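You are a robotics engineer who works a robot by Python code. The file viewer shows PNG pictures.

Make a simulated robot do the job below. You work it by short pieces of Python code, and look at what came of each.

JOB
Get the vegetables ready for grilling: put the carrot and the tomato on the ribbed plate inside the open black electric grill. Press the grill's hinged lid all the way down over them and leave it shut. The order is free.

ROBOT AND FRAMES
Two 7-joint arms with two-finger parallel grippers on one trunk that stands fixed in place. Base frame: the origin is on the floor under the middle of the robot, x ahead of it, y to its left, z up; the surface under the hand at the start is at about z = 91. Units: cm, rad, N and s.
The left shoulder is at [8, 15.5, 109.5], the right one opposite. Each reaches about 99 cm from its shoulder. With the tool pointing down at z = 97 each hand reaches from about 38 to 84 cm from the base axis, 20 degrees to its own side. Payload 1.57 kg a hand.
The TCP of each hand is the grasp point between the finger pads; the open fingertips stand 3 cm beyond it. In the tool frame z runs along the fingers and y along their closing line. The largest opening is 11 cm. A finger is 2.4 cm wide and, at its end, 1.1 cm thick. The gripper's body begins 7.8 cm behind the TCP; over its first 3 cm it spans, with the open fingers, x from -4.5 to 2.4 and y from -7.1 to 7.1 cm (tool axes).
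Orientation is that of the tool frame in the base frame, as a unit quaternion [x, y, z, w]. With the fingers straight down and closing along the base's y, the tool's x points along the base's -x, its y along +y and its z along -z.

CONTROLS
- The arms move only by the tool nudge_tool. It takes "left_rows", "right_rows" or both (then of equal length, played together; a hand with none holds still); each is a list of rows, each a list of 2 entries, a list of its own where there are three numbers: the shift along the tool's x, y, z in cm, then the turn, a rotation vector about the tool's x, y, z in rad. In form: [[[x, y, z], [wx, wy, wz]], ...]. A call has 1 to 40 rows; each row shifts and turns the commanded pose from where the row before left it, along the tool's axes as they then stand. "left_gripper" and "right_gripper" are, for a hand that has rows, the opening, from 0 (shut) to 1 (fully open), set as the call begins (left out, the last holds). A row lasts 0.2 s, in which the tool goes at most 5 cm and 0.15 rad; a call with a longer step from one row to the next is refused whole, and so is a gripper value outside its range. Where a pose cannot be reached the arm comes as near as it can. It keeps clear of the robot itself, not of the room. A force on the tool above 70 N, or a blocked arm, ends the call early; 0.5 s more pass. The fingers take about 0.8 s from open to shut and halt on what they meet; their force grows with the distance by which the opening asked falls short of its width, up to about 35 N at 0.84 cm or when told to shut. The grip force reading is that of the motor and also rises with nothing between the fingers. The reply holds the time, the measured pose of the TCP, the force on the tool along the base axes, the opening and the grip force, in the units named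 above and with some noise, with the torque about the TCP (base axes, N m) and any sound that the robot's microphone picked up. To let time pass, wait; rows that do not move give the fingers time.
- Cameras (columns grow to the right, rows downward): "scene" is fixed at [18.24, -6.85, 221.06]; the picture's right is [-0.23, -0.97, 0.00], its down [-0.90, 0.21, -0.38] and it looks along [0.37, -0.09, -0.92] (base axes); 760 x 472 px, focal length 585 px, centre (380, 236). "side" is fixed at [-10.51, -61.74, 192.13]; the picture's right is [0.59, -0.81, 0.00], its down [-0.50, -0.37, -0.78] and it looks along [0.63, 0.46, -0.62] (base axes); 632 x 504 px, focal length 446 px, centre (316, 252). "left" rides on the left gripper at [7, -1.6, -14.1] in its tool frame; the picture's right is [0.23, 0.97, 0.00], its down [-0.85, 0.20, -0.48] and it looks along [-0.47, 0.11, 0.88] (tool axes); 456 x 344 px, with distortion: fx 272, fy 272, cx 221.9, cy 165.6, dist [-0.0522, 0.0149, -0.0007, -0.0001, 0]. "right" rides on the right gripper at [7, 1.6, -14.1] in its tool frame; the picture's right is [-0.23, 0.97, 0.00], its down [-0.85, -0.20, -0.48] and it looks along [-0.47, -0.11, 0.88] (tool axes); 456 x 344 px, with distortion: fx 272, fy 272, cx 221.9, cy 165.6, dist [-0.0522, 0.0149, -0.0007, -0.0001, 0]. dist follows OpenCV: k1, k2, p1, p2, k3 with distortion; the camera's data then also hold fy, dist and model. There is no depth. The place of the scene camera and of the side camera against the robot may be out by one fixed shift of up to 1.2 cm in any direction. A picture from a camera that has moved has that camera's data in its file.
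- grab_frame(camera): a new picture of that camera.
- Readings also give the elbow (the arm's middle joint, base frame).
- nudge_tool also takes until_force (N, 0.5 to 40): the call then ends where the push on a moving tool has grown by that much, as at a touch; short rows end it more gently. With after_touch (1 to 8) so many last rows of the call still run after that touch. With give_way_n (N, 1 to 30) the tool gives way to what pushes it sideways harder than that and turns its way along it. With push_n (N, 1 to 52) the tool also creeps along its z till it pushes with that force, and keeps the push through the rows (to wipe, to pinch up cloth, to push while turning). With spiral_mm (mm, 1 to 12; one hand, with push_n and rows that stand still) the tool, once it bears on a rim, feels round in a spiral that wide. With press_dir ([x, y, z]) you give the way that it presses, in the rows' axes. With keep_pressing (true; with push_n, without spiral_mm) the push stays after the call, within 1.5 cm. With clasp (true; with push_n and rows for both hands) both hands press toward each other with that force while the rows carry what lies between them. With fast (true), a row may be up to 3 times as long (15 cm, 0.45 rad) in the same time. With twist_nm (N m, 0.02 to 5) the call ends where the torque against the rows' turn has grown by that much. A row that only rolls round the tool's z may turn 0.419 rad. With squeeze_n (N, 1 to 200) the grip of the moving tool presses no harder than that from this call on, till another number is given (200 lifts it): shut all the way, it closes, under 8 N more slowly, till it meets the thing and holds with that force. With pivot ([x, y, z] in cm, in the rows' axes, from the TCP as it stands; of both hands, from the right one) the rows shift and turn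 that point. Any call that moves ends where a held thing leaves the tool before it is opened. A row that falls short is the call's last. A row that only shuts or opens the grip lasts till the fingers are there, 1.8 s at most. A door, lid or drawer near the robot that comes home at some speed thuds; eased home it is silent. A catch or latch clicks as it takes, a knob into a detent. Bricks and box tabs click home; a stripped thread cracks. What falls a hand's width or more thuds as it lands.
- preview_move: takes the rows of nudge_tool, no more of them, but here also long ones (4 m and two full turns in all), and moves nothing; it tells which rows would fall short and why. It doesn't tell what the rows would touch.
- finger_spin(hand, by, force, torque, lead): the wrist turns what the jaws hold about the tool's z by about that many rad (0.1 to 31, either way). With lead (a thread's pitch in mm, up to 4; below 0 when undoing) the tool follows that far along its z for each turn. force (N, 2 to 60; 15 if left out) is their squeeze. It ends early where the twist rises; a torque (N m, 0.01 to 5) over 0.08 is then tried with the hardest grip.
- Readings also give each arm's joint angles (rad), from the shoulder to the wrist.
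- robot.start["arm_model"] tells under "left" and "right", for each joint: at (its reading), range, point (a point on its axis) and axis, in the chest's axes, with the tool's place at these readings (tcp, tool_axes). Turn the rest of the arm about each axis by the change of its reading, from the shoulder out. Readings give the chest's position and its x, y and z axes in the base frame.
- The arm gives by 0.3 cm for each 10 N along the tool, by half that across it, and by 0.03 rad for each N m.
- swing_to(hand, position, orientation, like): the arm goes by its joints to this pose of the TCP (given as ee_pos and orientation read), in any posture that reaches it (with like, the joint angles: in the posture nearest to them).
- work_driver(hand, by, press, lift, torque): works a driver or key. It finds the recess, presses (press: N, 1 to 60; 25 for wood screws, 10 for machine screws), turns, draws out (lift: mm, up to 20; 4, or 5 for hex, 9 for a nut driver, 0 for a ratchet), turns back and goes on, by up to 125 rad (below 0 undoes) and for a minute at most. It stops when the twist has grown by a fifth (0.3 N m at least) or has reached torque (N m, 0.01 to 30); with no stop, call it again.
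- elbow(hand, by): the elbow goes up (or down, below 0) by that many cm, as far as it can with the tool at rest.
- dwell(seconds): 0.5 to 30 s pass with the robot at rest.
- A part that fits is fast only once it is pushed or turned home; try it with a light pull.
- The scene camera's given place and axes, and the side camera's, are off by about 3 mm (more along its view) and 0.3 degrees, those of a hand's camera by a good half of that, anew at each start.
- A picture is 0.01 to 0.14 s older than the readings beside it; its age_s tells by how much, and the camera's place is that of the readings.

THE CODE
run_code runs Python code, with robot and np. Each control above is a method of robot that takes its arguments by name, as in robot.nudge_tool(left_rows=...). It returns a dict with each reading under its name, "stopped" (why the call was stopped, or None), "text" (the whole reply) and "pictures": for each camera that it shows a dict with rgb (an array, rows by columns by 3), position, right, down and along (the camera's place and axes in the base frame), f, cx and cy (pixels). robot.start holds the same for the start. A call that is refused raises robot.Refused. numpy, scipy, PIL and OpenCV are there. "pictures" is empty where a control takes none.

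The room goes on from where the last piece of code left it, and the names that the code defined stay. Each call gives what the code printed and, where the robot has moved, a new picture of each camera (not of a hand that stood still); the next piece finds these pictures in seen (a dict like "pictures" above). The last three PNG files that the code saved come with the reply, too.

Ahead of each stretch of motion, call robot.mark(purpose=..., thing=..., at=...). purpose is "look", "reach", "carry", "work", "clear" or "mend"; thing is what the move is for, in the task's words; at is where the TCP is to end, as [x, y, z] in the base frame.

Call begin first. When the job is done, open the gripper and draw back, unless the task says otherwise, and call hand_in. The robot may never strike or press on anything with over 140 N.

Request:
begin()

```text
The code runs in /workdir/runs/start0.
time: 0.0
left_ee_pos: [49.41, 15.48, 133.95]
left_orientation: [0.001, 1.0, 0.001, -0.001]
left_ft_force: [0.0, 0.4, 0.3]
left_ft_torque: [0.04, 0.01, -0.02]
left_gripper_width: 11.01
left_grasp_force: 0.1
left_joint angles: [-0.175, 0.112, 0.014, 1.285, -0.162, 1.772, 0.159]
left_elbow: [16.35, 20.23, 147.86]
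right_ee_pos: [49.47, -15.5, 134.01]
right_orientation: [0.0, 1.0, 0.0, -0.001]
right_ft_force: [0.1, 0.2, -0.6]
right_ft_torque: [0.0, 0.04, 0.02]
right_gripper_width: 11.01
right_grasp_force: 0.0
right_joint angles: [-0.182, 0.112, 0.007, 1.285, -0.162, 1.772, 0.159]
right_elbow: [15.94, -20.01, 147.79]
chest position: [8.28, -0.03, 109.58]
chest axes: [[1.0, 0.0, -0.0026], [0.0, 1.0, 0.0], [0.0026, 0.0, 1.0]]
at 0 s; pictures: scene, right, left, side
```

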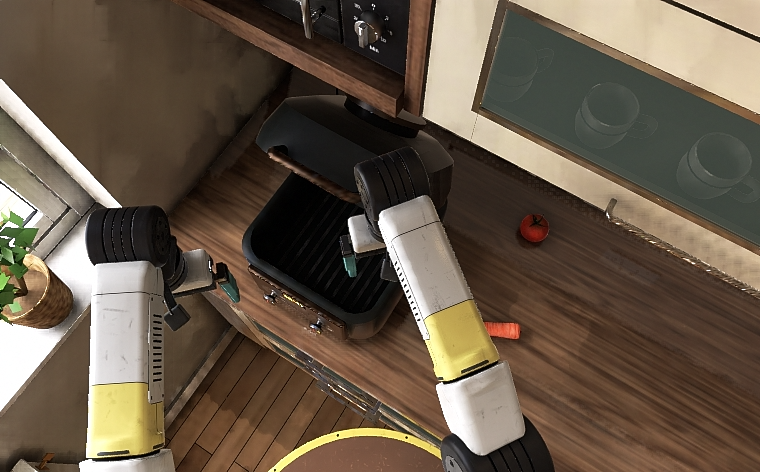

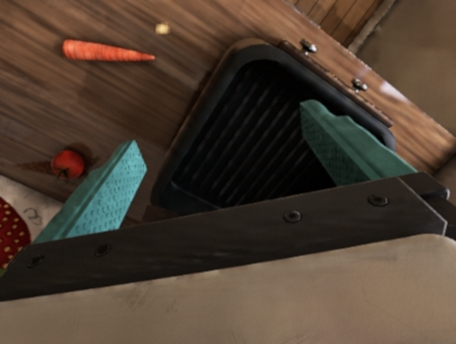

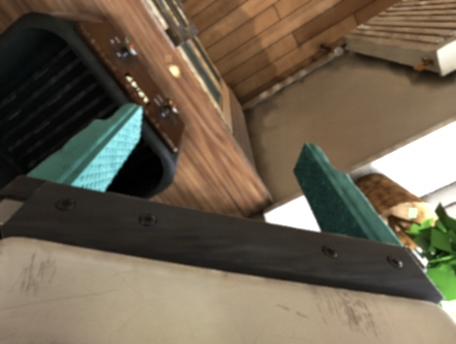

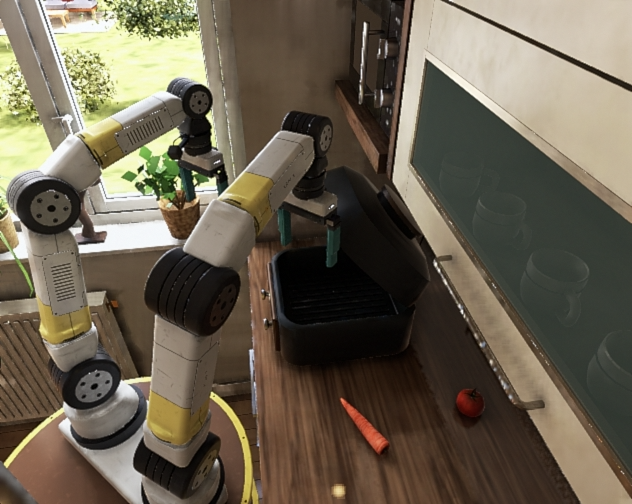

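```python
from PIL import Image
import cv2, os
print(os.getcwd())
S=robot.start
print(S.keys())
for k,p in S['pictures'].items():
    print(k,{a:(b if a!='rgb' else b.shape) for a,b in p.items()})
print(S['arm_model'])
def crop(p,box,sc,name,gamma=1.0):
    im=p['rgb'][box[1]:box[3],box[0]:box[2]].astype(np.float32)/255
    im=(im**gamma*255).astype(np.uint8)
    im=cv2.resize(im,None,fx=sc,fy=sc,interpolation=cv2.INTER_CUBIC)
    Image.fromarray(im).save(name)
P0=S['pictures']
crop(P0['scene'],(220,70,560,370),3.5,'a.png',0.55)
crop(P0['side'],(240,140,520,480),3.5,'b.png',0.55)
crop(P0['right'],(0,0,456,260),2.6,'c.png',0.6)
```

```text
/workdir/runs/start0
dict_keys(['stopped', 'text', 'time', 'left_ee_pos', 'left_orientation', 'left_ft_force', 'left_ft_torque', 'left_gripper_width', 'left_grasp_force', 'left_joint angles', 'left_elbow', 'right_ee_pos', 'right_orientation', 'right_ft_force', 'right_ft_torque', 'right_gripper_width', 'right_grasp_force', 'right_joint angles', 'right_elbow', 'chest position', 'chest axes', 'pictures', 'arm_model'])
scene {'position': array([ 18.24,  -6.85, 221.06]), 'right': array([-0.2299, -0.9732,  0.    ]), 'down': array([-0.8998,  0.2126, -0.3809]), 'along': array([ 0.3707, -0.0876, -0.9246]), 'f': 584.9, 'cx': 380.0, 'cy': 236.0, 'age_s': 0.084, 'rgb': (472, 760, 3)}
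right {'position': array([ 42.48, -13.81, 148.19]), 'right': array([ 0.2272,  0.9738, -0.0014]), 'down': array([ 0.8553, -0.1988,  0.4785]), 'along': array([ 0.4657, -0.1099, -0.8781]), 'f': 272.0, 'cx': 221.9, 'cy': 165.6, 'fy': 272.0, 'dist': array([-0.0522,  0.0149, -0.0007, -0.0001,  0.    ]), 'model': 'radial', 'age_s': 0.05, 'rgb': (344, 456, 3)}
left {'position': array([ 42.39,  13.85, 148.27]), 'right': array([-2.287e-01,  9.735e-01,  7.000e-04]), 'down': array([0.8556, 0.2007, 0.4771]), 'along': array([ 0.4643,  0.1097, -0.8789]), 'f': 272.0, 'cx': 221.9, 'cy': 165.6, 'fy': 272.0, 'dist': array([-0.0522,  0.0149, -0.0007, -0.0001,  0.    ]), 'model': 'radial', 'age_s': 0.051, 'rgb': (344, 456, 3)}
side {'position': array([-10.51, -61.74, 192.13]), 'right': array([ 0.589 , -0.8081,  0.    ]), 'down': array([-0.503 , -0.3666, -0.7826]), 'along': array([ 0.6325,  0.461 , -0.6225]), 'f': 445.9, 'cx': 316.0, 'cy': 252.0, 'age_s': 0.089, 'rgb': (504, 632, 3)}
{'left': {'at': [-0.17506, 0.1124, 0.01466, 1.28439, -0.16232, 1.77116, 0.15917], 'range': [[-2.25147, 2.25147], [-1.46608, 2.05949], [-2.56563, 2.56563], [0.03491, 2.56563], [-2.86234, 2.86234], [-2.00713, 2.00713], [-3.00197, 3.00197]], 'point': [[-0.25, 13.11, -14.78], [-0.28, 15.5, 0.03], [0.99, 17.14, 11.61], [7.71, 20.17, 38.34], [17.81, 19.18, 44.32], [40.67, 15.5, 49.12], [40.7, 15.5, 42.12]], 'axis': [[-0.0026, 0.1593, 0.9872], [0.1745, 0.9721, -0.1564], [-0.1079, -0.139, -0.9844], [0.1888, 0.9693, -0.1576], [-0.9668, 0.1553, -0.2029], [0.1585, 0.9874, 0.0006], [-0.0041, 0.0, 1.0]], 'slides': [False, False, False, False, False, False, False], 'tcp': [40.77, 15.5, 24.82], 'tool_axes': [[-1.0, -0.0001, -0.0041], [-0.0001, 1.0, 0.0], [0.0041, 0.0, -1.0]]}, 'right': {'at': [-0.18117, 0.1124, 0.0075, 1.28439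, -0.16162, 1.77099, 0.15848], 'range': [[-2.25147, 2.25147], [-1.46608, 2.05949], [-2.56563, 2.56563], [0.03491, 2.56563], [-2.86234, 2.86234], [-2.00713, 2.00713], [-3.00197, 3.00197]], 'point': [[-0.25, -13.11, -14.78], [-0.28, -15.5, 0.03], [0.98, -17.13, 11.62], [7.7, -20.15, 38.34], [17.8, -19.16, 44.32], [40.67, -15.5, 49.12], [40.7, -15.5, 42.12]], 'axis': [[0.0026, 0.1593, -0.9872], [-0.1805, 0.9711, 0.1562], [0.1078, -0.1384, 0.9845], [-0.1879, 0.9696, 0.1568], [0.9669, 0.1546, 0.2028], [-0.1577, 0.9875, -0.0007], [0.0041, -0.0001, -1.0]], 'slides': [False, False, False, False, False, False, False], 'tcp': [40.77, -15.5, 24.82], 'tool_axes': [[-1.0, 0.0001, -0.0041], [0.0001, 1.0, -0.0001], [0.0041, -0.0001, -1.0]]}}
at 0 s; pictures: a.png, b.png, c.png
```

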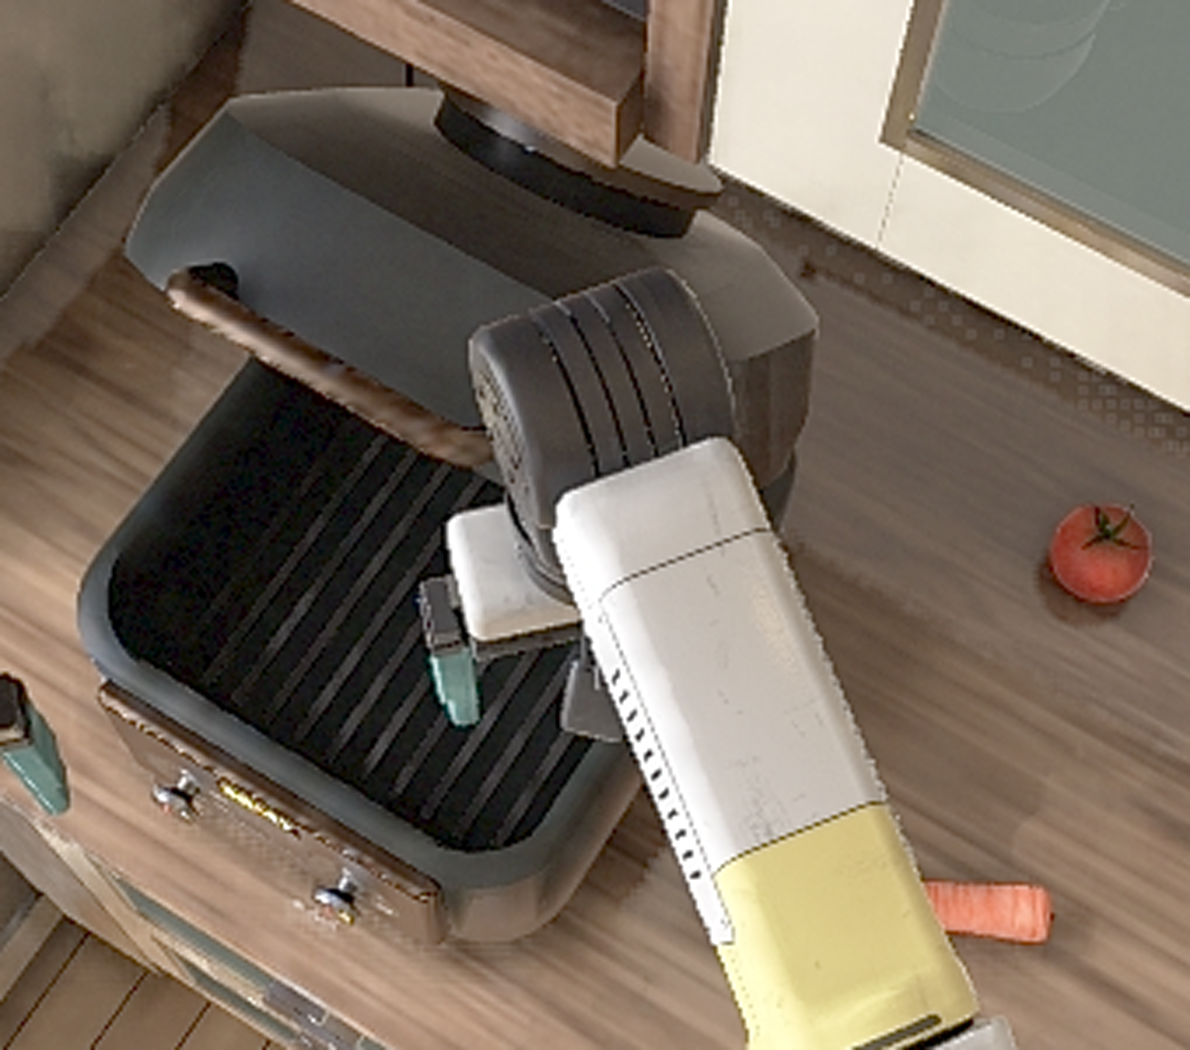

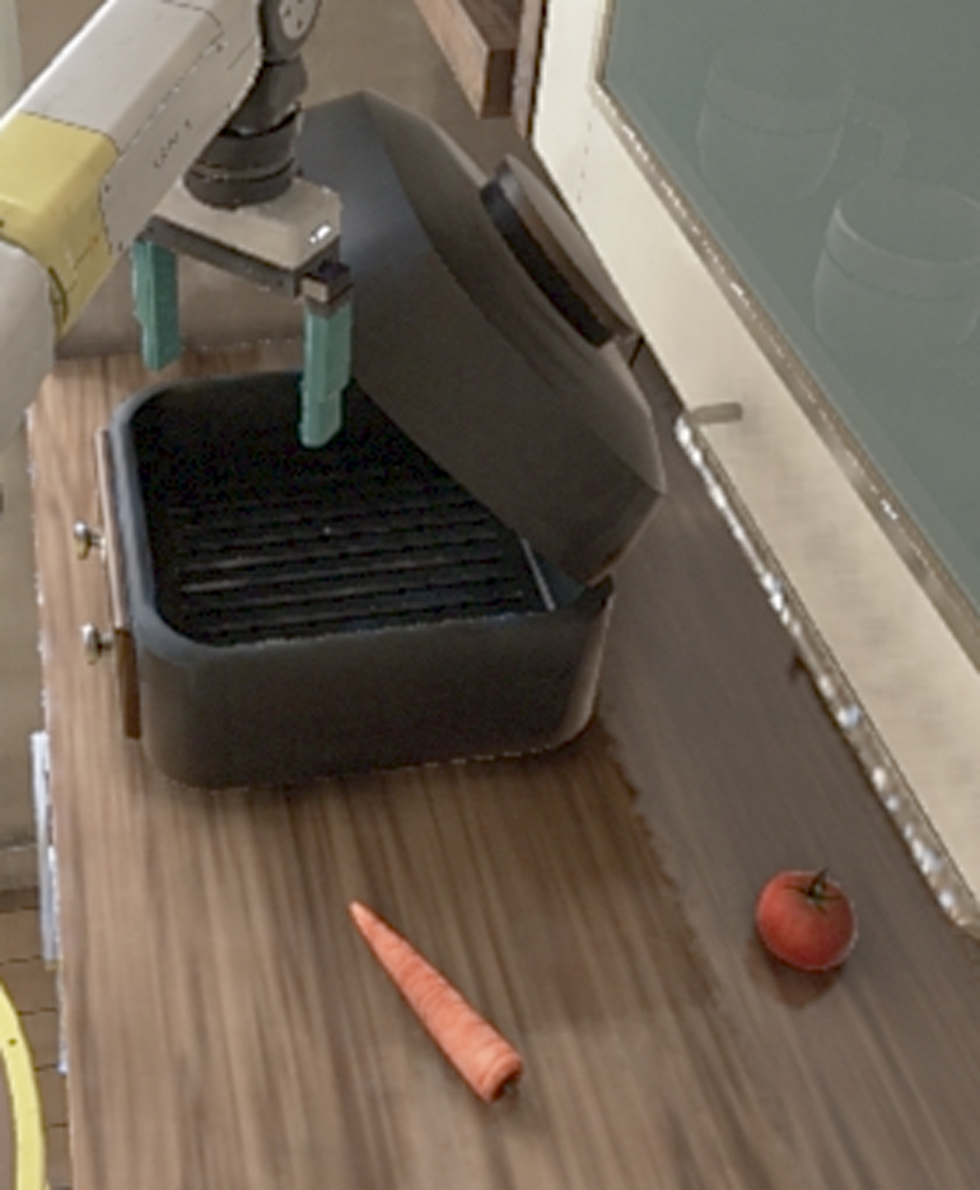

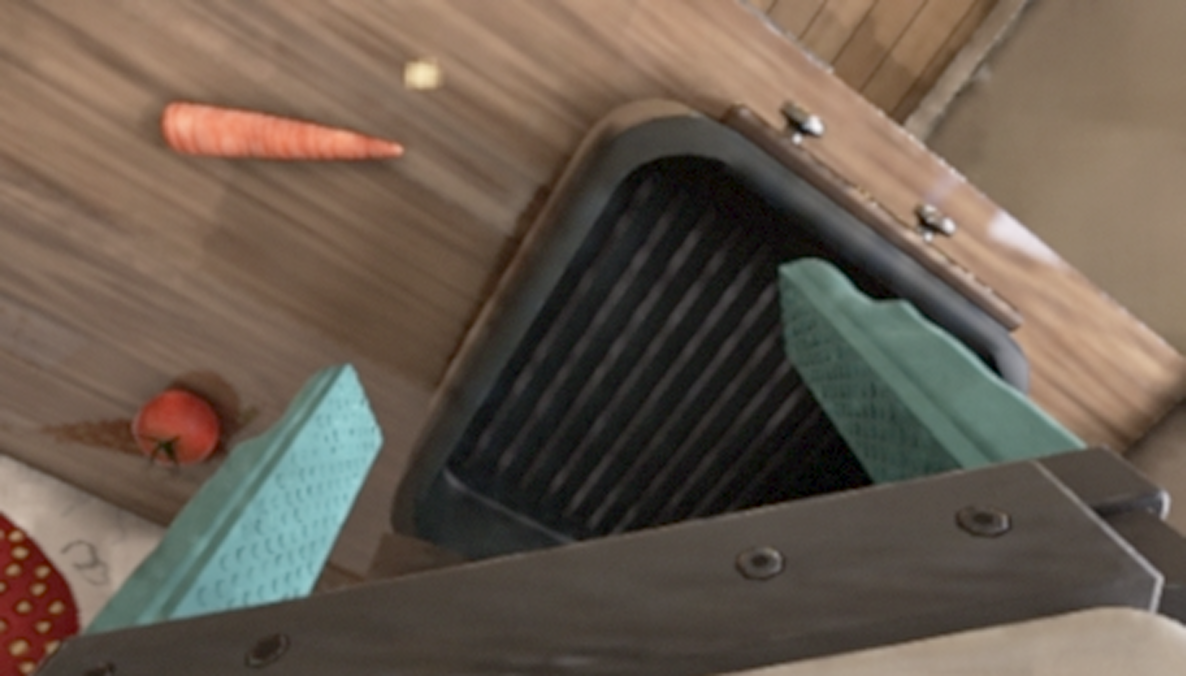

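```python
from scipy.spatial.transform import Rotation as R
np.set_printoptions(precision=2,suppress=True,linewidth=150)
def ray(p,u,v):
    if 'dist' in p:
        K=np.array([[p['f'],0,p['cx']],[0,p.get('fy',p['f']),p['cy']],[0,0,1]])
        x,y=cv2.undistortPoints(np.array([[[u,v]]],float),K,np.array(p['dist']))[0,0]
    else:
        x=(u-p['cx'])/p['f'];y=(v-p['cy'])/p['f']
    d=np.array(p['along'])+x*np.array(p['right'])+y*np.array(p['down'])
    return np.array(p['position'],float),d/np.linalg.norm(d)
def atz(p,u,v,z):
    o,d=ray(p,u,v);return o+d*(z-o[2])/d[2]
def tri(*obs):
    A=np.zeros((3,3));b=np.zeros(3);rs=[ray(*o) for o in obs]
    for o,d in rs:
        M=np.eye(3)-np.outer(d,d);A+=M;b+=M@o
    X=np.linalg.solve(A,b)
    return X,np.array([np.linalg.norm(np.cross(X-o,d)) for o,d in rs])
def proj(p,X):
    X=np.atleast_2d(np.array(X,float))-np.array(p['position'])
    z=X@np.array(p['along']);x=X@np.array(p['right'])/z;y=X@np.array(p['down'])/z
    if 'dist' in p:
        k1,k2,p1,p2,k3=p['dist'];r2=x*x+y*y;s=1+k1*r2+k2*r2*r2+k3*r2**3
        x,y=x*s+2*p1*x*y+p2*(r2+2*x*x),y*s+p1*(r2+2*y*y)+2*p2*x*y
    return np.stack([p['cx']+p['f']*x,p['cy']+p.get('fy',p['f'])*y],1)
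def un(box,sc):
    return lambda u,v:(box[0]+(u+.5)/sc-.5,box[1]+(v+.5)/sc-.5)
ua=un((220,70),3.5);ub=un((240,140),3.5);uc=un((0,0),2.6)
sc_,sd_,rh_,lh_=P0['scene'],P0['side'],P0['right'],P0['left']
print('tomato',tri((sc_,*ua(1100,553)),(sd_,*ub(806,920)),(rh_,*uc(177,427))))
print('tomato sc/side',tri((sc_,*ua(1100,553)),(sd_,*ub(806,920))))
print('carrot thick',tri((sc_,*ua(1050,913)),(sd_,*ub(503,1082)),(rh_,*uc(165,128))))
print('carrot tip',tri((sd_,*ub(353,905)),(rh_,*uc(402,150))))
print('knob R',tri((sc_,*ua(335,903)),(sd_,*ub(90,642)),(rh_,*uc(802,120)),(lh_,127,47)))
print('knob L',tri((sc_,*ua(172,798)),(sd_,*ub(82,537)),(rh_,*uc(935,218)),(lh_,171,107)))
print('panel top R',tri((sc_,*ua(437,897)),(sd_,*ub(121,628)),(rh_,*uc(733,110))))
print('panel top L',tri((sc_,*ua(103,688)),(sd_,*ub(102,432)),(rh_,*uc(1018,325))))
for u,v in [(28,410),(45,720),(70,1100)]:print('counter edge',atz(sd_,*ub(u,v),91))
for u,v in [(0,795),(380,1048)]:print('counter edge',atz(sc_,*ua(u,v),91))
for u,v in [(745,0),(1180,350)]:print('counter edge',atz(rh_,*uc(u,v),91))
print('cab corner',tri((sc_,*ua(710,163)),(sd_,*ub(533,147))))
print('shelf corner bottom',tri((sc_,*ua(615,165)),(sd_,*ub(482,117))))
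print('shelf corner top',tri((sc_,*ua(617,102)),(sd_,*ub(490,50))))
print('glass frame corner',tri((sc_,*ua(882,143)),(sd_,*ub(592,88))))
crop(P0['scene'],(400,0,760,340),3.2,'a.png',0.7)
crop(P0['side'],(320,0,632,504),2.4,'b.png',0.7)
crop(P0['left'],(0,0,300,260),3.6,'c.png',0.55)
```

```text
tomato (array([ 63.  , -55.09,  93.88]), array([0.25, 0.3 , 0.17]))
tomato sc/side (array([ 63.24, -55.12,  93.62]), array([0.25, 0.25]))
carrot thick (array([ 40.18, -43.77,  94.04]), array([0.13, 0.06, 0.14]))
carrot tip (array([ 45.94, -28.14,  92.67]), array([0.12, 0.12]))
knob R (array([49.68, -0.53, 99.52]), array([0.27, 0.07, 0.32, 0.19]))
knob L (array([58.3 ,  8.05, 99.31]), array([0.33, 0.15, 0.59, 0.15]))
panel top R (array([ 46.98,  -6.41, 107.12]), array([0.2 , 0.11, 0.09]))
panel top L (array([ 63.94,  10.21, 106.09]), array([0.14, 0.22, 0.28]))
counter edge [75.54 31.38 91.  ]
counter edge [46.5   2.48 91.  ]
counter edge [ 23.68 -20.63  91.  ]
counter edge [64.13 20.3  91.  ]
counter edge [42.21 -0.81 91.  ]
counter edge [41.93 -1.72 91.  ]
counter edge [76.97 33.26 91.  ]
cab corner (array([ 67.11, -25.21, 144.35]), array([0.1, 0.1]))
shelf corner bottom (array([ 67.82, -21.09, 144.72]), array([0.19, 0.19]))
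shelf corner top (array([ 67.95, -21.11, 149.22]), array([0.22, 0.22]))
glass frame corner (array([ 61.8 , -30.54, 152.04]), array([0.37, 0.37]))
at 0 s; pictures: a.png, b.png, c.png
```

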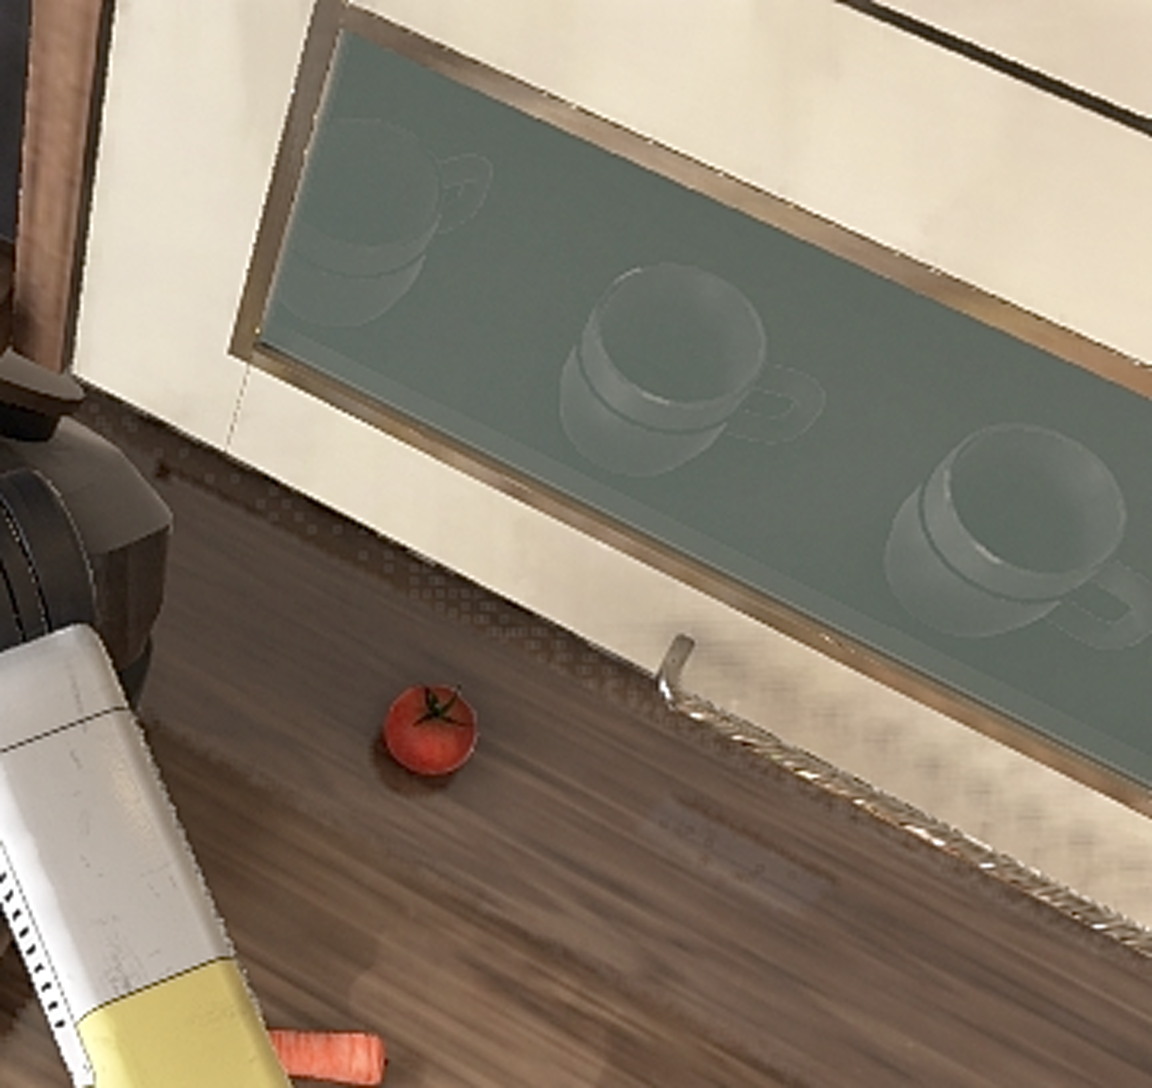

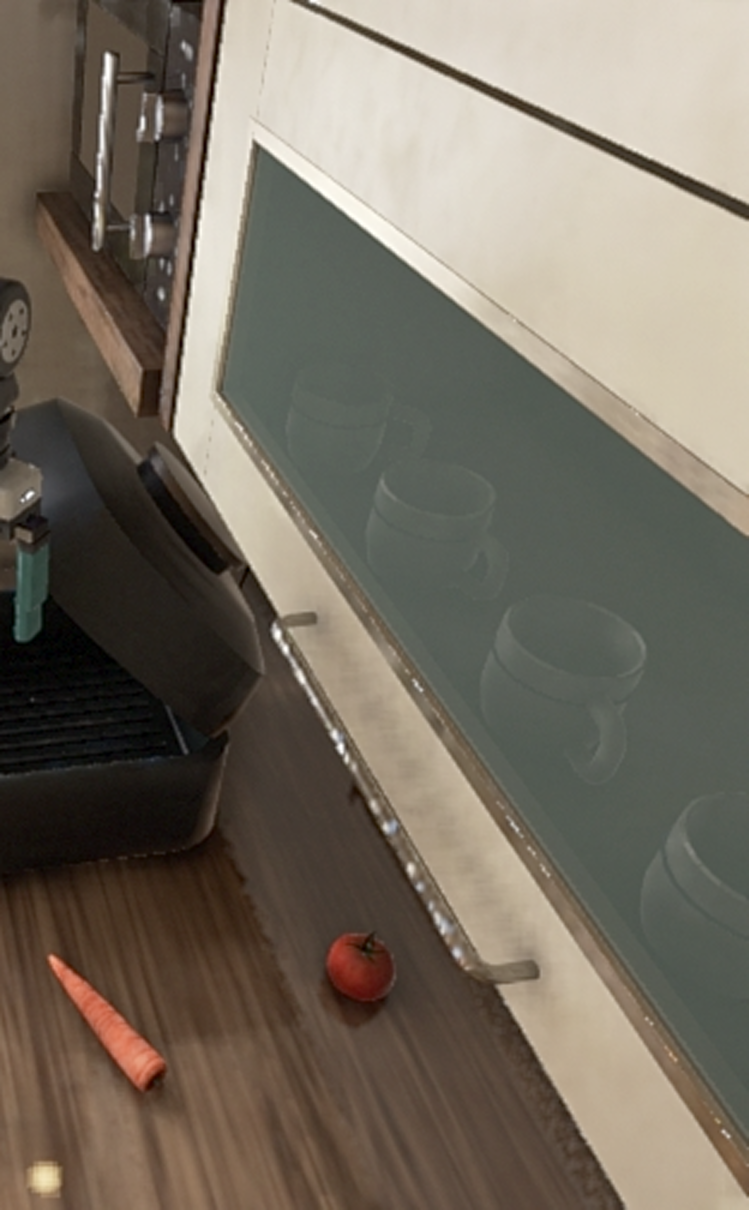

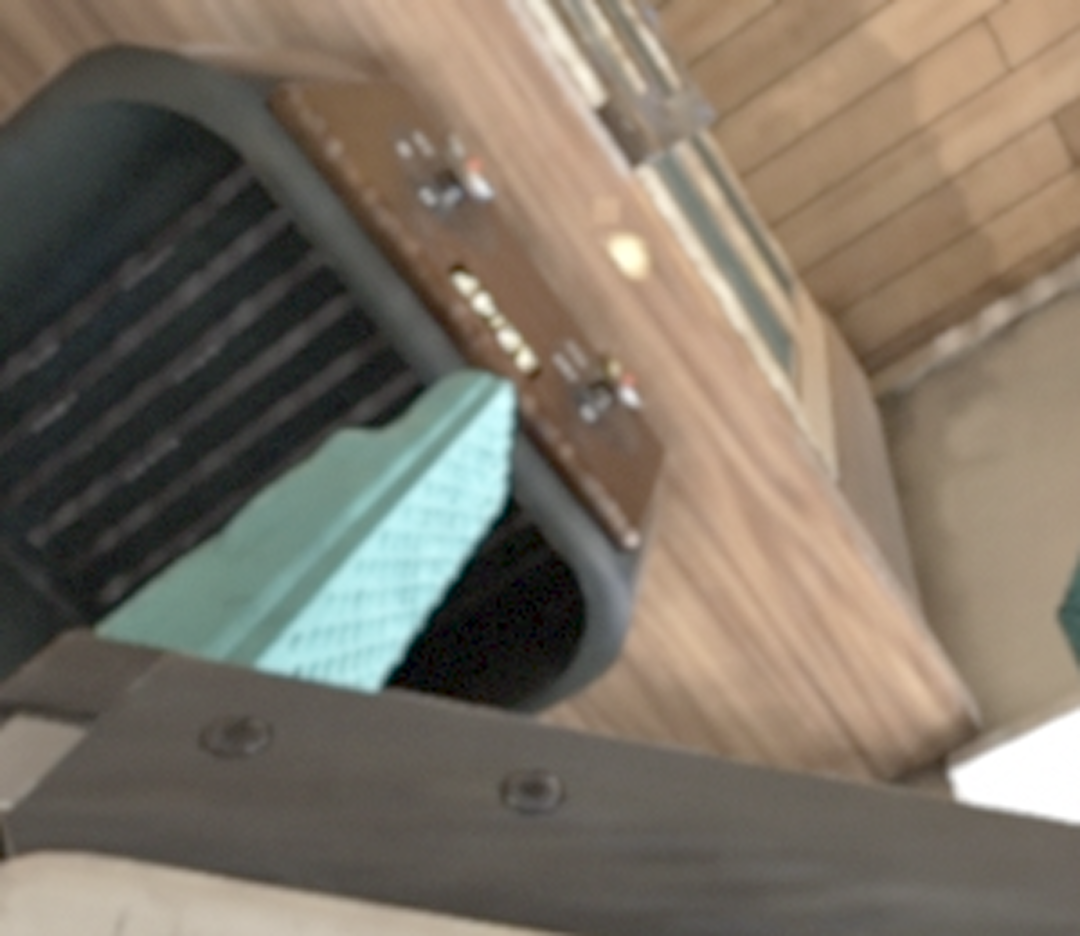

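```python
s2=np.sqrt(.5)
D=np.array([s2,-s2,0]);L=np.array([s2,s2,0]);Z=np.array([0,0,1.])
RM=np.stack([D,L,Z],1)
toR=lambda X:np.array(X)@RM
toB=lambda X:np.array(X,float)@RM.T
def avg(cam,n=6):
    ims=[]
    for i in range(n):
        r=robot.grab_frame(camera=cam);p=r['pictures'][cam];ims.append(p['rgb'].astype(np.float32))
    p=dict(p);p['rgb']=np.mean(ims,0);return p
A0={c:avg(c) for c in ['scene','side','left','right']}
def ortho(p,z,dr,lr,res=0.08,gamma=.5):
    dd,ll=np.meshgrid(np.arange(dr[1],dr[0],-res),np.arange(lr[1],lr[0],-res),indexing='ij')
    X=toB(np.stack([dd.ravel(),ll.ravel(),np.full(dd.size,z)],1))
    uv=proj(p,X).astype(np.float32)
    im=cv2.remap(p['rgb'].astype(np.float32),uv[:,0].reshape(dd.shape),uv[:,1].reshape(dd.shape),cv2.INTER_CUBIC)
    im=(np.clip(im/255,0,1)**gamma*255).astype(np.uint8).copy()
    for d in range(int(np.ceil(dr[0]/5))*5,int(dr[1]),5):
        y=int((dr[1]-d)/res);cv2.putText(im,str(d),(0,y+4),0,.4,(255,255,0),1)
        for l in range(int(np.ceil(lr[0]/5))*5,int(lr[1]),5):
            x=int((lr[1]-l)/res);cv2.circle(im,(x,y),1,(255,255,0),-1)
    for l in range(int(np.ceil(lr[0]/5))*5,int(lr[1]),5):
        x=int((lr[1]-l)/res);cv2.putText(im,str(l),(x-8,12),0,.4,(255,255,0),1)
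    return im
def quad(A,z,name,dr=(32,80),lr=(18,64),gamma=.5):
    ims=[ortho(A[c],z,dr,lr,gamma=gamma) for c in ['scene','side','left','right']]
    Image.fromarray(np.vstack([np.hstack(ims[:2]),np.hstack(ims[2:])])).save(name)
quad(A0,107,'a.png');quad(A0,99,'b.png',gamma=.4)
crop(A0['side'],(255,150,445,375),5.5,'c.png',0.45)
```

```text
at 0 s; pictures: a.png, b.png, c.png
```

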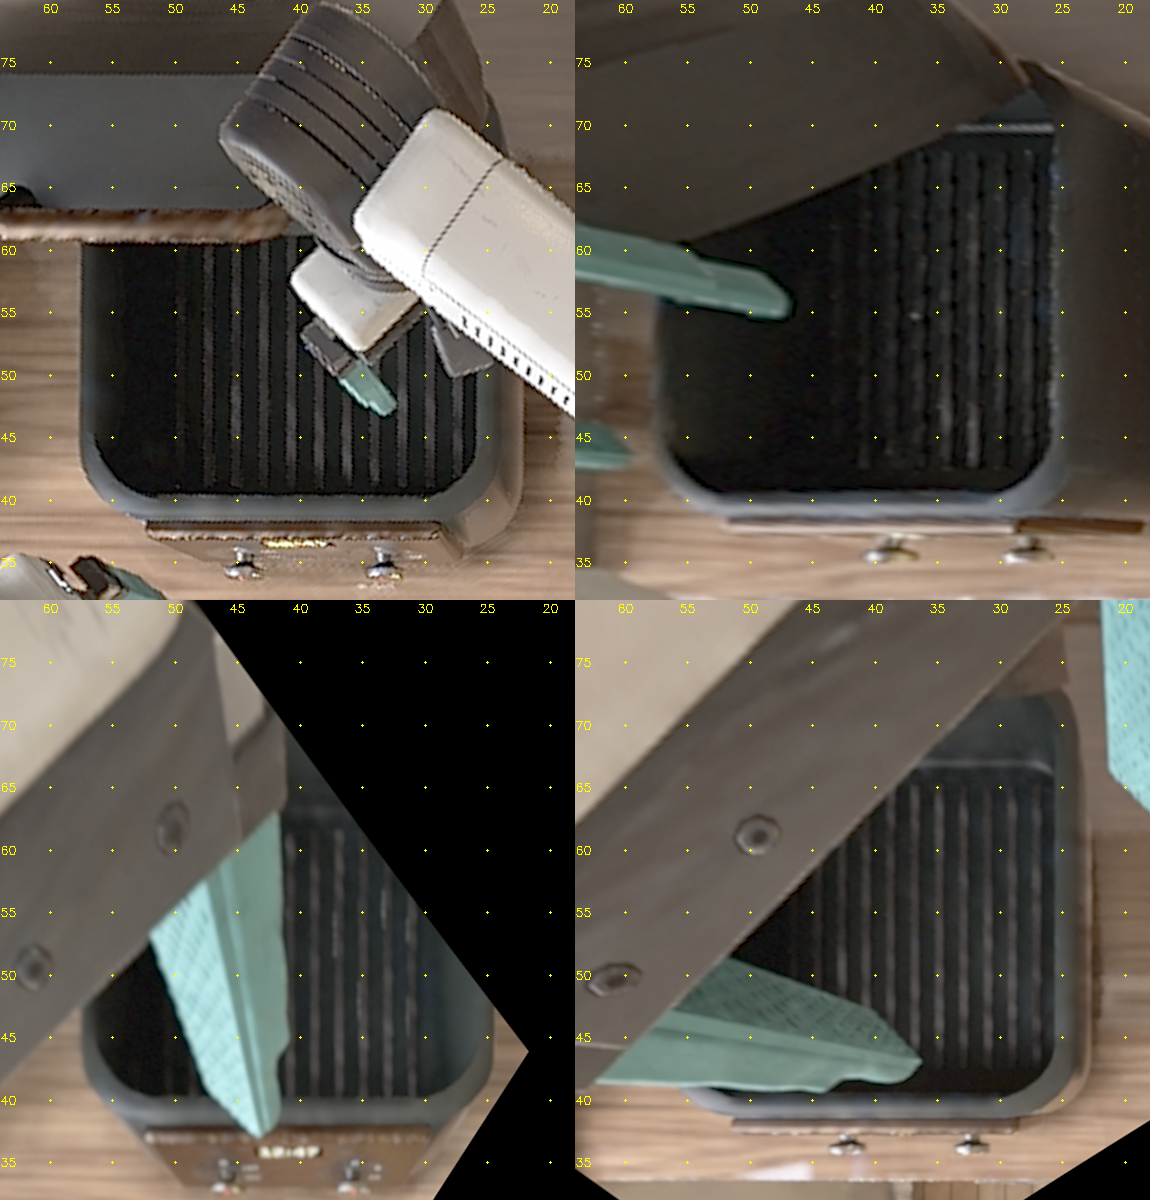

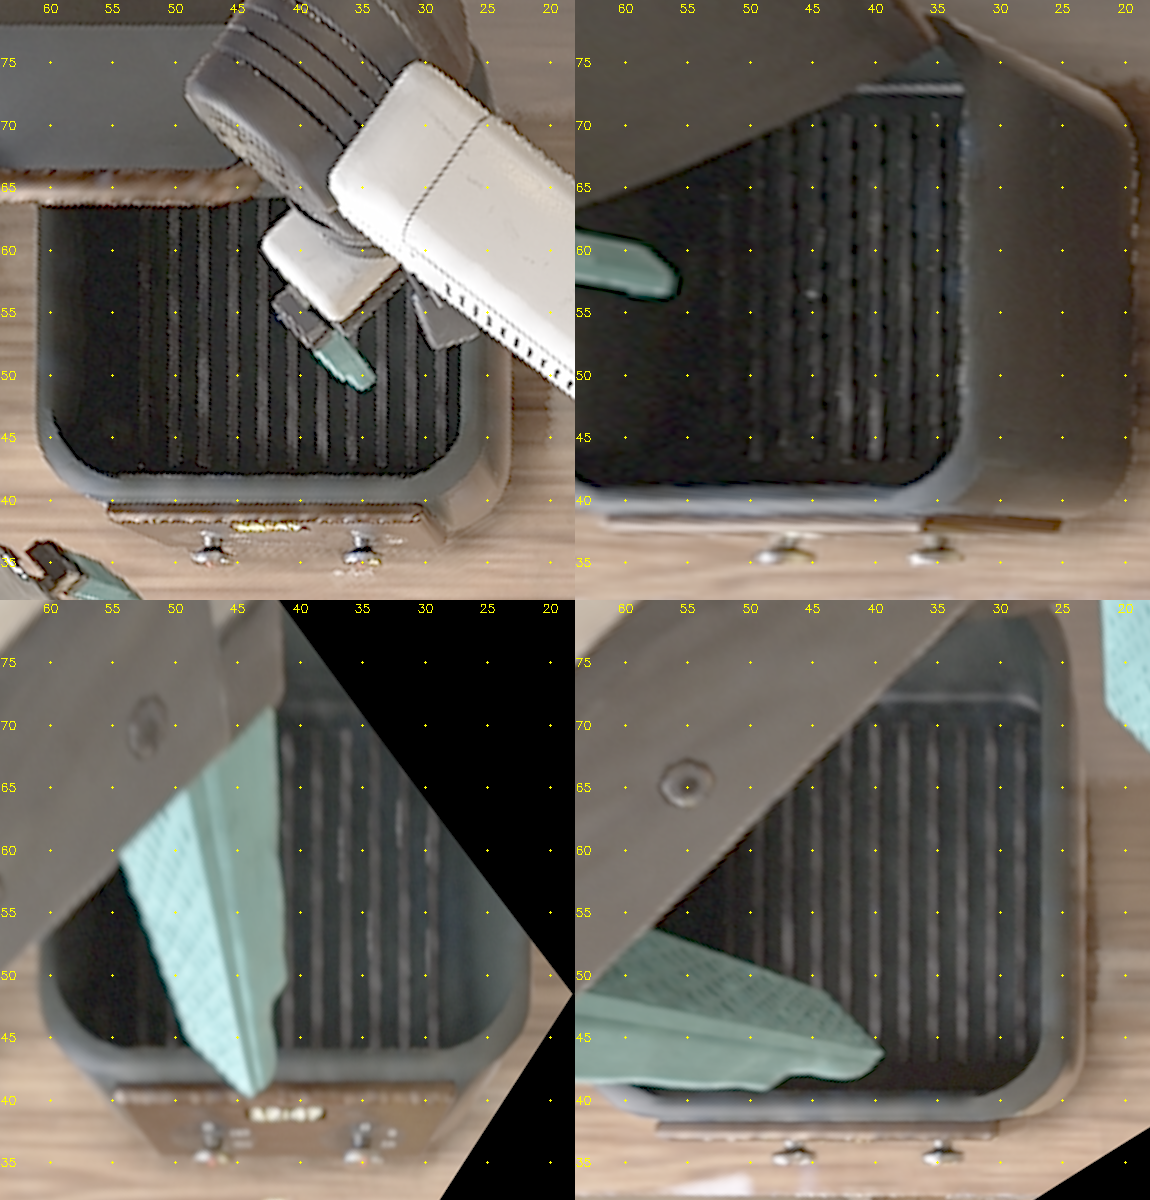

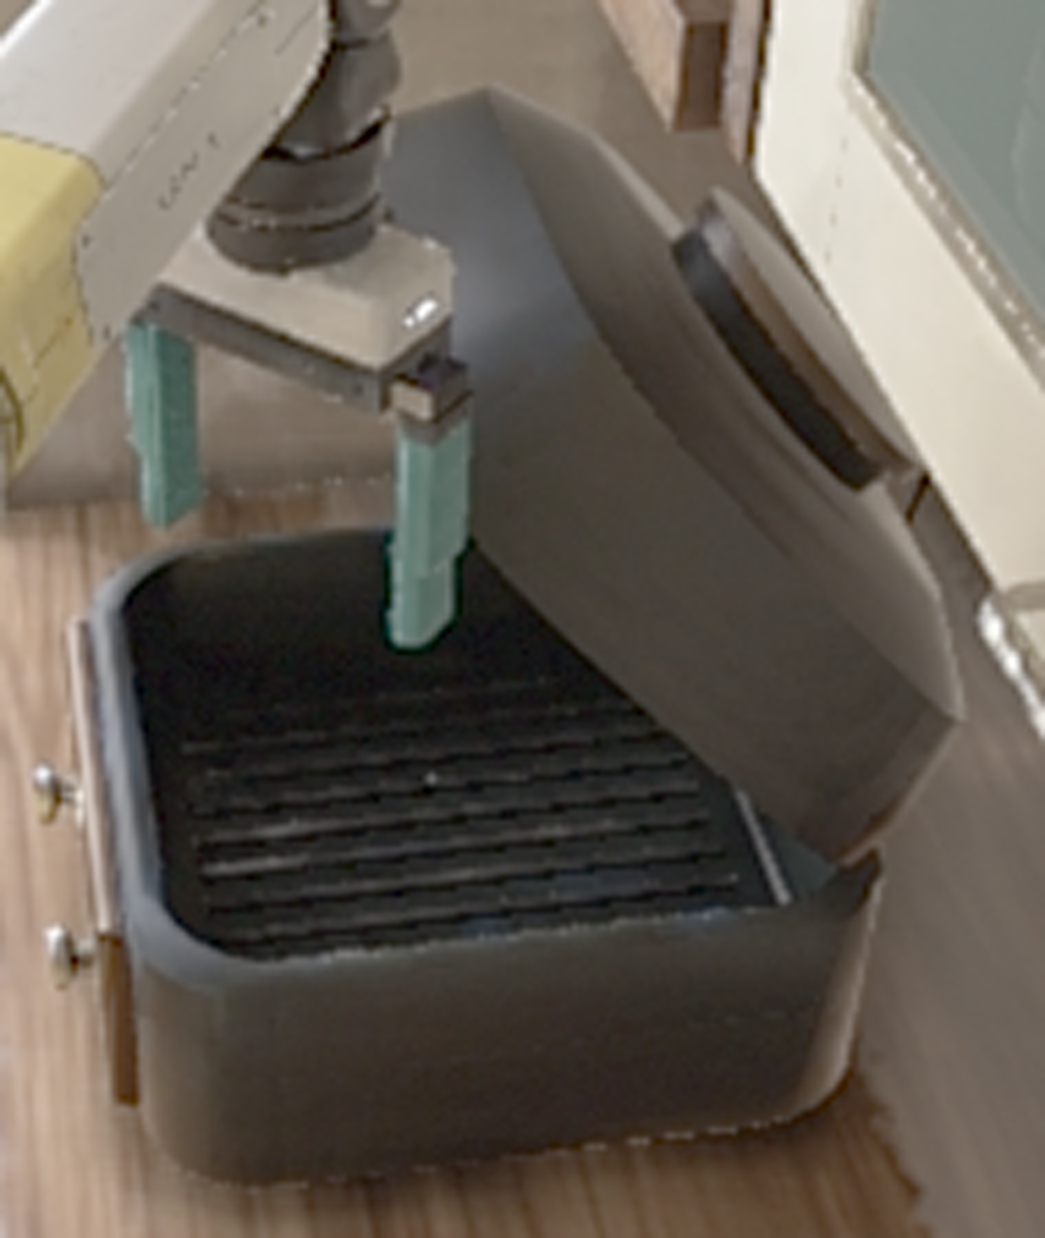

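```python
def atR(p,u,v,ax,val):
    o,d=ray(p,u,v);o=toR(o);d=toR(d);return o+d*(val-o[ax])/d[ax]
uc2=un((255,150),5.5)
for u,v in [(475,545),(600,662),(730,780),(835,865),(880,855),(960,720),(780,555),(660,420),(600,330)]:
    print((u,v),atR(sd_,*uc2(u,v),1,24.3),atR(sd_,*uc2(u,v),1,26))
X,e=tri((sc_,*ua(230,103)),(sd_,*uc2(487,90)));print('lid top left corner',toR(X),e)
X,e=tri((sc_,*ua(817,325)),(sd_,*uc2(960,720)));print('lid back right',toR(X),e)
for z in (128,130,132,134,136,138,140):print(z,'handle left end',atR(sc_,*ua(172,288),2,z),'lid edge',atR(sc_,*ua(128,255),2,z))
print('right tcp',toR(S['right_ee_pos']),'left',toR(S['left_ee_pos']))
print('shoulders',toR([8,-15.5,109.5]),toR([8,15.5,109.5]))
def blob(p,box,thr=1.9):
    im=p['rgb'].astype(np.float32)[box[1]:box[3],box[0]:box[2]]
    im=cv2.resize(im,None,fx=4,fy=4,interpolation=cv2.INTER_CUBIC)
    return im
ims=[]
for c,(u,v) in [('scene',(534,228)),('side',(470,403)),('right',(68,164))]:
    im=A0[c]['rgb'][v-25:v+25,u-25:u+25];ims.append(cv2.resize(((im/255)**.6*255).astype(np.uint8),None,fx=8,fy=8,interpolation=cv2.INTER_CUBIC))
Image.fromarray(np.hstack(ims)).save('a.png')
# finger tips check
def tips(r,h):
    Rm=R.from_quat(r[h+'_orientation']).as_matrix();p=np.array(r[h+'_ee_pos']);w=r[h+'_gripper_width']/2
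    return [p+Rm@np.array([x,s*(w+t),3]) for s in(-1,1) for x in(-1.2,1.2) for t in (0,1.1)]
def over(p,pts,box,sc,name,gamma=.6):
    im=p['rgb'][box[1]:box[3],box[0]:box[2]].astype(np.float32)/255
    im=cv2.resize((im**gamma*255).astype(np.uint8),None,fx=sc,fy=sc,interpolation=cv2.INTER_CUBIC)
    for u,v in proj(p,pts):cv2.circle(im,(int((u-box[0]+.5)*sc),int((v-box[1]+.5)*sc)),2,(255,0,255),-1)
    Image.fromarray(im).save(name)
T=tips(S,'right')+tips(S,'left')
over(A0['scene'],T,(190,220,390,330),6,'b.png');over(A0['side'],T,(170,150,370,290),6,'c.png')
```

```text
(475, 545) [ 53.6   24.3  131.68] [ 53.99  26.   130.32]
(600, 662) [ 59.2   24.3  124.76] [ 59.72  26.   123.24]
(730, 780) [ 65.63  24.3  117.01] [ 66.3   26.   115.31]
(835, 865) [ 71.27  24.3  110.78] [ 72.06  26.   108.95]
(880, 855) [ 73.39  24.3  111.1 ] [ 74.23  26.   109.28]
(960, 720) [ 75.92  24.3  119.14] [ 76.82  26.   117.49]
(780, 555) [ 66.46  24.3  129.6 ] [ 67.14  26.   128.19]
(660, 420) [ 60.76  24.3  137.  ] [ 61.31  26.   135.76]
(600, 330) [ 58.06  24.3  141.44] [ 58.55  26.   140.3 ]
lid top left corner [ 60.29  53.77 136.28] [0.35 0.35]
lid back right [ 76.6   26.57 116.65] [0.59 0.59]
128 handle left end [ 53.82  54.25 128.  ] lid edge [ 54.22  57.39 128.  ]
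130 handle left end [ 53.04  53.26 130.  ] lid edge [ 53.44  56.33 130.  ]
132 handle left end [ 52.26  52.26 132.  ] lid edge [ 52.65  55.27 132.  ]
134 handle left end [ 51.49  51.27 134.  ] lid edge [ 51.87  54.21 134.  ]
136 handle left end [ 50.71  50.28 136.  ] lid edge [ 51.08  53.15 136.  ]
138 handle left end [ 49.94  49.28 138.  ] lid edge [ 50.3   52.09 138.  ]
140 handle left end [ 49.16  48.29 140.  ] lid edge [ 49.52  51.03 140.  ]
right tcp [ 45.94  24.02 134.01] left [ 23.99  45.88 133.95]
shoulders [ 16.62  -5.3  109.5 ] [ -5.3   16.62 109.5 ]
at 0 s; pictures: a.png, b.png, c.png
```

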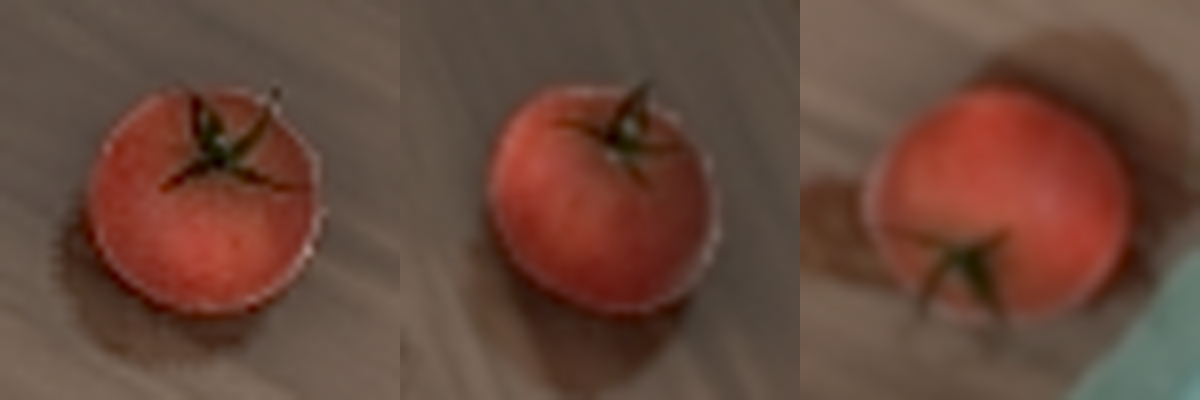

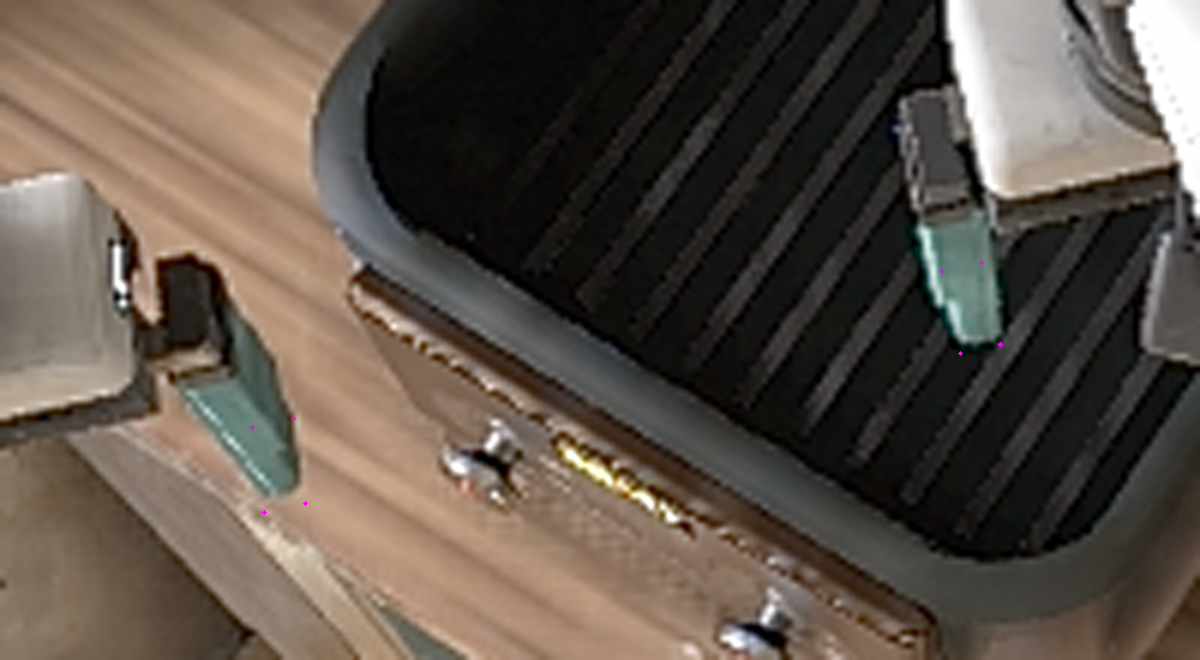

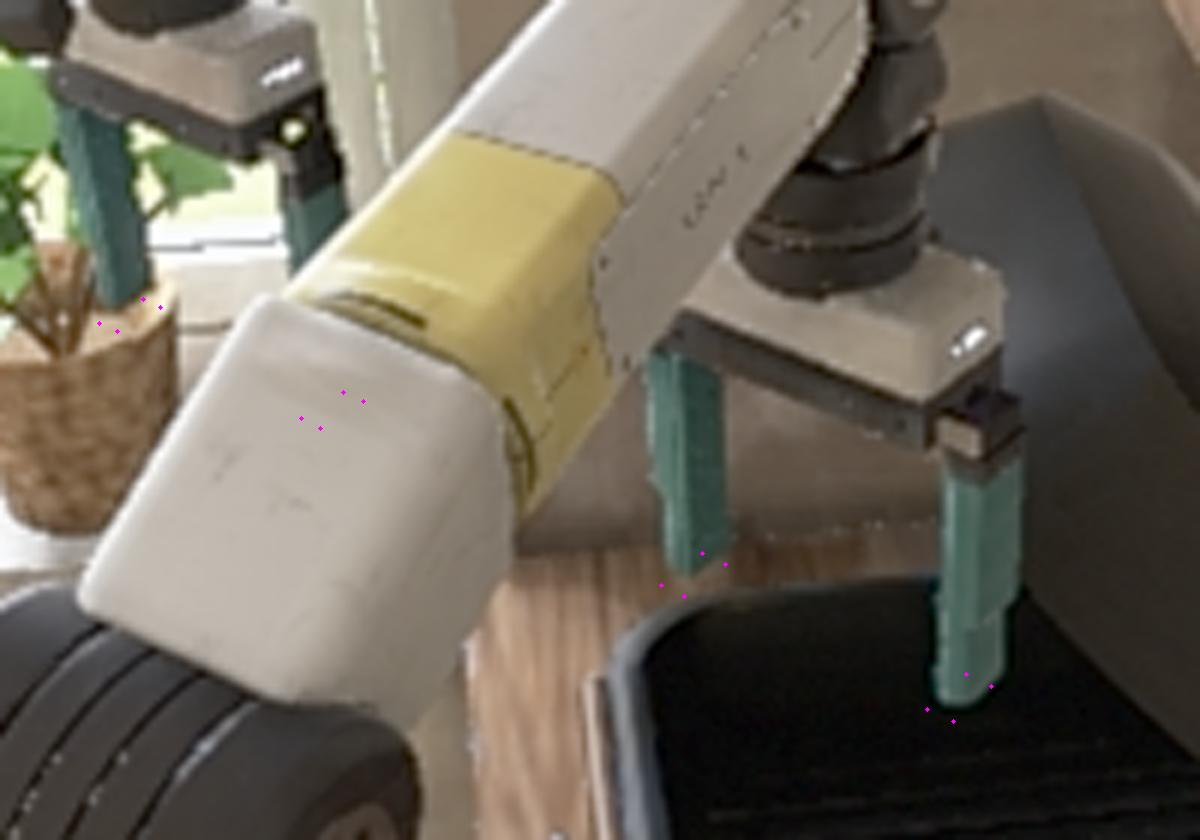

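```python
def oraw(p,z,dr,lr,res=0.15):
    dd,ll=np.meshgrid(np.arange(dr[1],dr[0],-res),np.arange(lr[1],lr[0],-res),indexing='ij')
    X=toB(np.stack([dd.ravel(),ll.ravel(),np.full(dd.size,z)],1))
    uv=proj(p,X).astype(np.float32)
    im=cv2.remap(p['rgb'].astype(np.float32).mean(2),uv[:,0].reshape(dd.shape),uv[:,1].reshape(dd.shape),cv2.INTER_LINEAR)
    return cv2.GaussianBlur(im,(0,0),1.5)-cv2.GaussianBlur(im,(0,0),8)
def sweep(p,q,dr,lr,zs):
    c=[np.corrcoef(oraw(p,z,dr,lr).ravel(),oraw(q,z,dr,lr).ravel())[0,1] for z in zs]
    i=np.argmax(c);return round(zs[i],2),round(c[i],2)
zs=np.arange(86,96,.1)
print('side-right',sweep(A0['side'],A0['right'],(62,76),(-8,14),zs))
print('scene-right',sweep(A0['scene'],A0['right'],(64,76),(-8,10),zs))
print('scene-side',sweep(A0['scene'],A0['side'],(62,78),(-8,10),zs))
print('left-right',sweep(A0['left'],A0['right'],(32,35),(20,34),zs))
print('left-side',sweep(A0['left'],A0['side'],(32,38),(60,76),zs))
ims=[ortho(A0[c],93,(46,66),(-8,18),res=0.04,gamma=.7) for c in ['scene','side','right']]
Image.fromarray(np.vstack(ims)).save('a.png')
X,e=tri((sc_,509+206/8-.5,203+201/8-.5),(sd_,445+203/8-.5,378+199/8-.5),(rh_,43+196/8-.5,139+203/8-.5));print('tomato',X,toR(X),e)
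X,e=tri((sc_,509+218/8-.5,203+160/8-.5),(sd_,445+224/8-.5,378+138/8-.5),(rh_,43+166/8-.5,139+257/8-.5));print('calyx',X,toR(X),e)
zs=np.arange(96,104,.1)
print('ribs left-right',sweep(A0['left'],A0['right'],(50,72),(29,40),zs))
print('ribs scene-right',sweep(A0['scene'],A0['right'],(43,48),(29,38),zs))
print('ribs side-right',sweep(A0['side'],A0['right'],(52,68),(34,42),zs))
```

```text
side-right (np.float64(90.6), np.float64(0.82))
scene-right (np.float64(92.8), np.float64(0.86))
scene-side (np.float64(88.4), np.float64(0.54))
left-right (np.float64(90.8), np.float64(-0.02))
left-side (np.float64(91.3), np.float64(0.79))
tomato [ 62.88 -55.09  94.1 ] [83.42  5.51 94.1 ] [0.25 0.29 0.19]
calyx [ 63.3  -54.95  96.57] [83.61  5.91 96.57] [0.3  0.41 0.16]
ribs left-right (np.float64(96.5), np.float64(0.85))
ribs scene-right (np.float64(96.0), np.float64(0.46))
ribs side-right (np.float64(98.9), np.float64(0.78))
at 0 s; pictures: a.png
```

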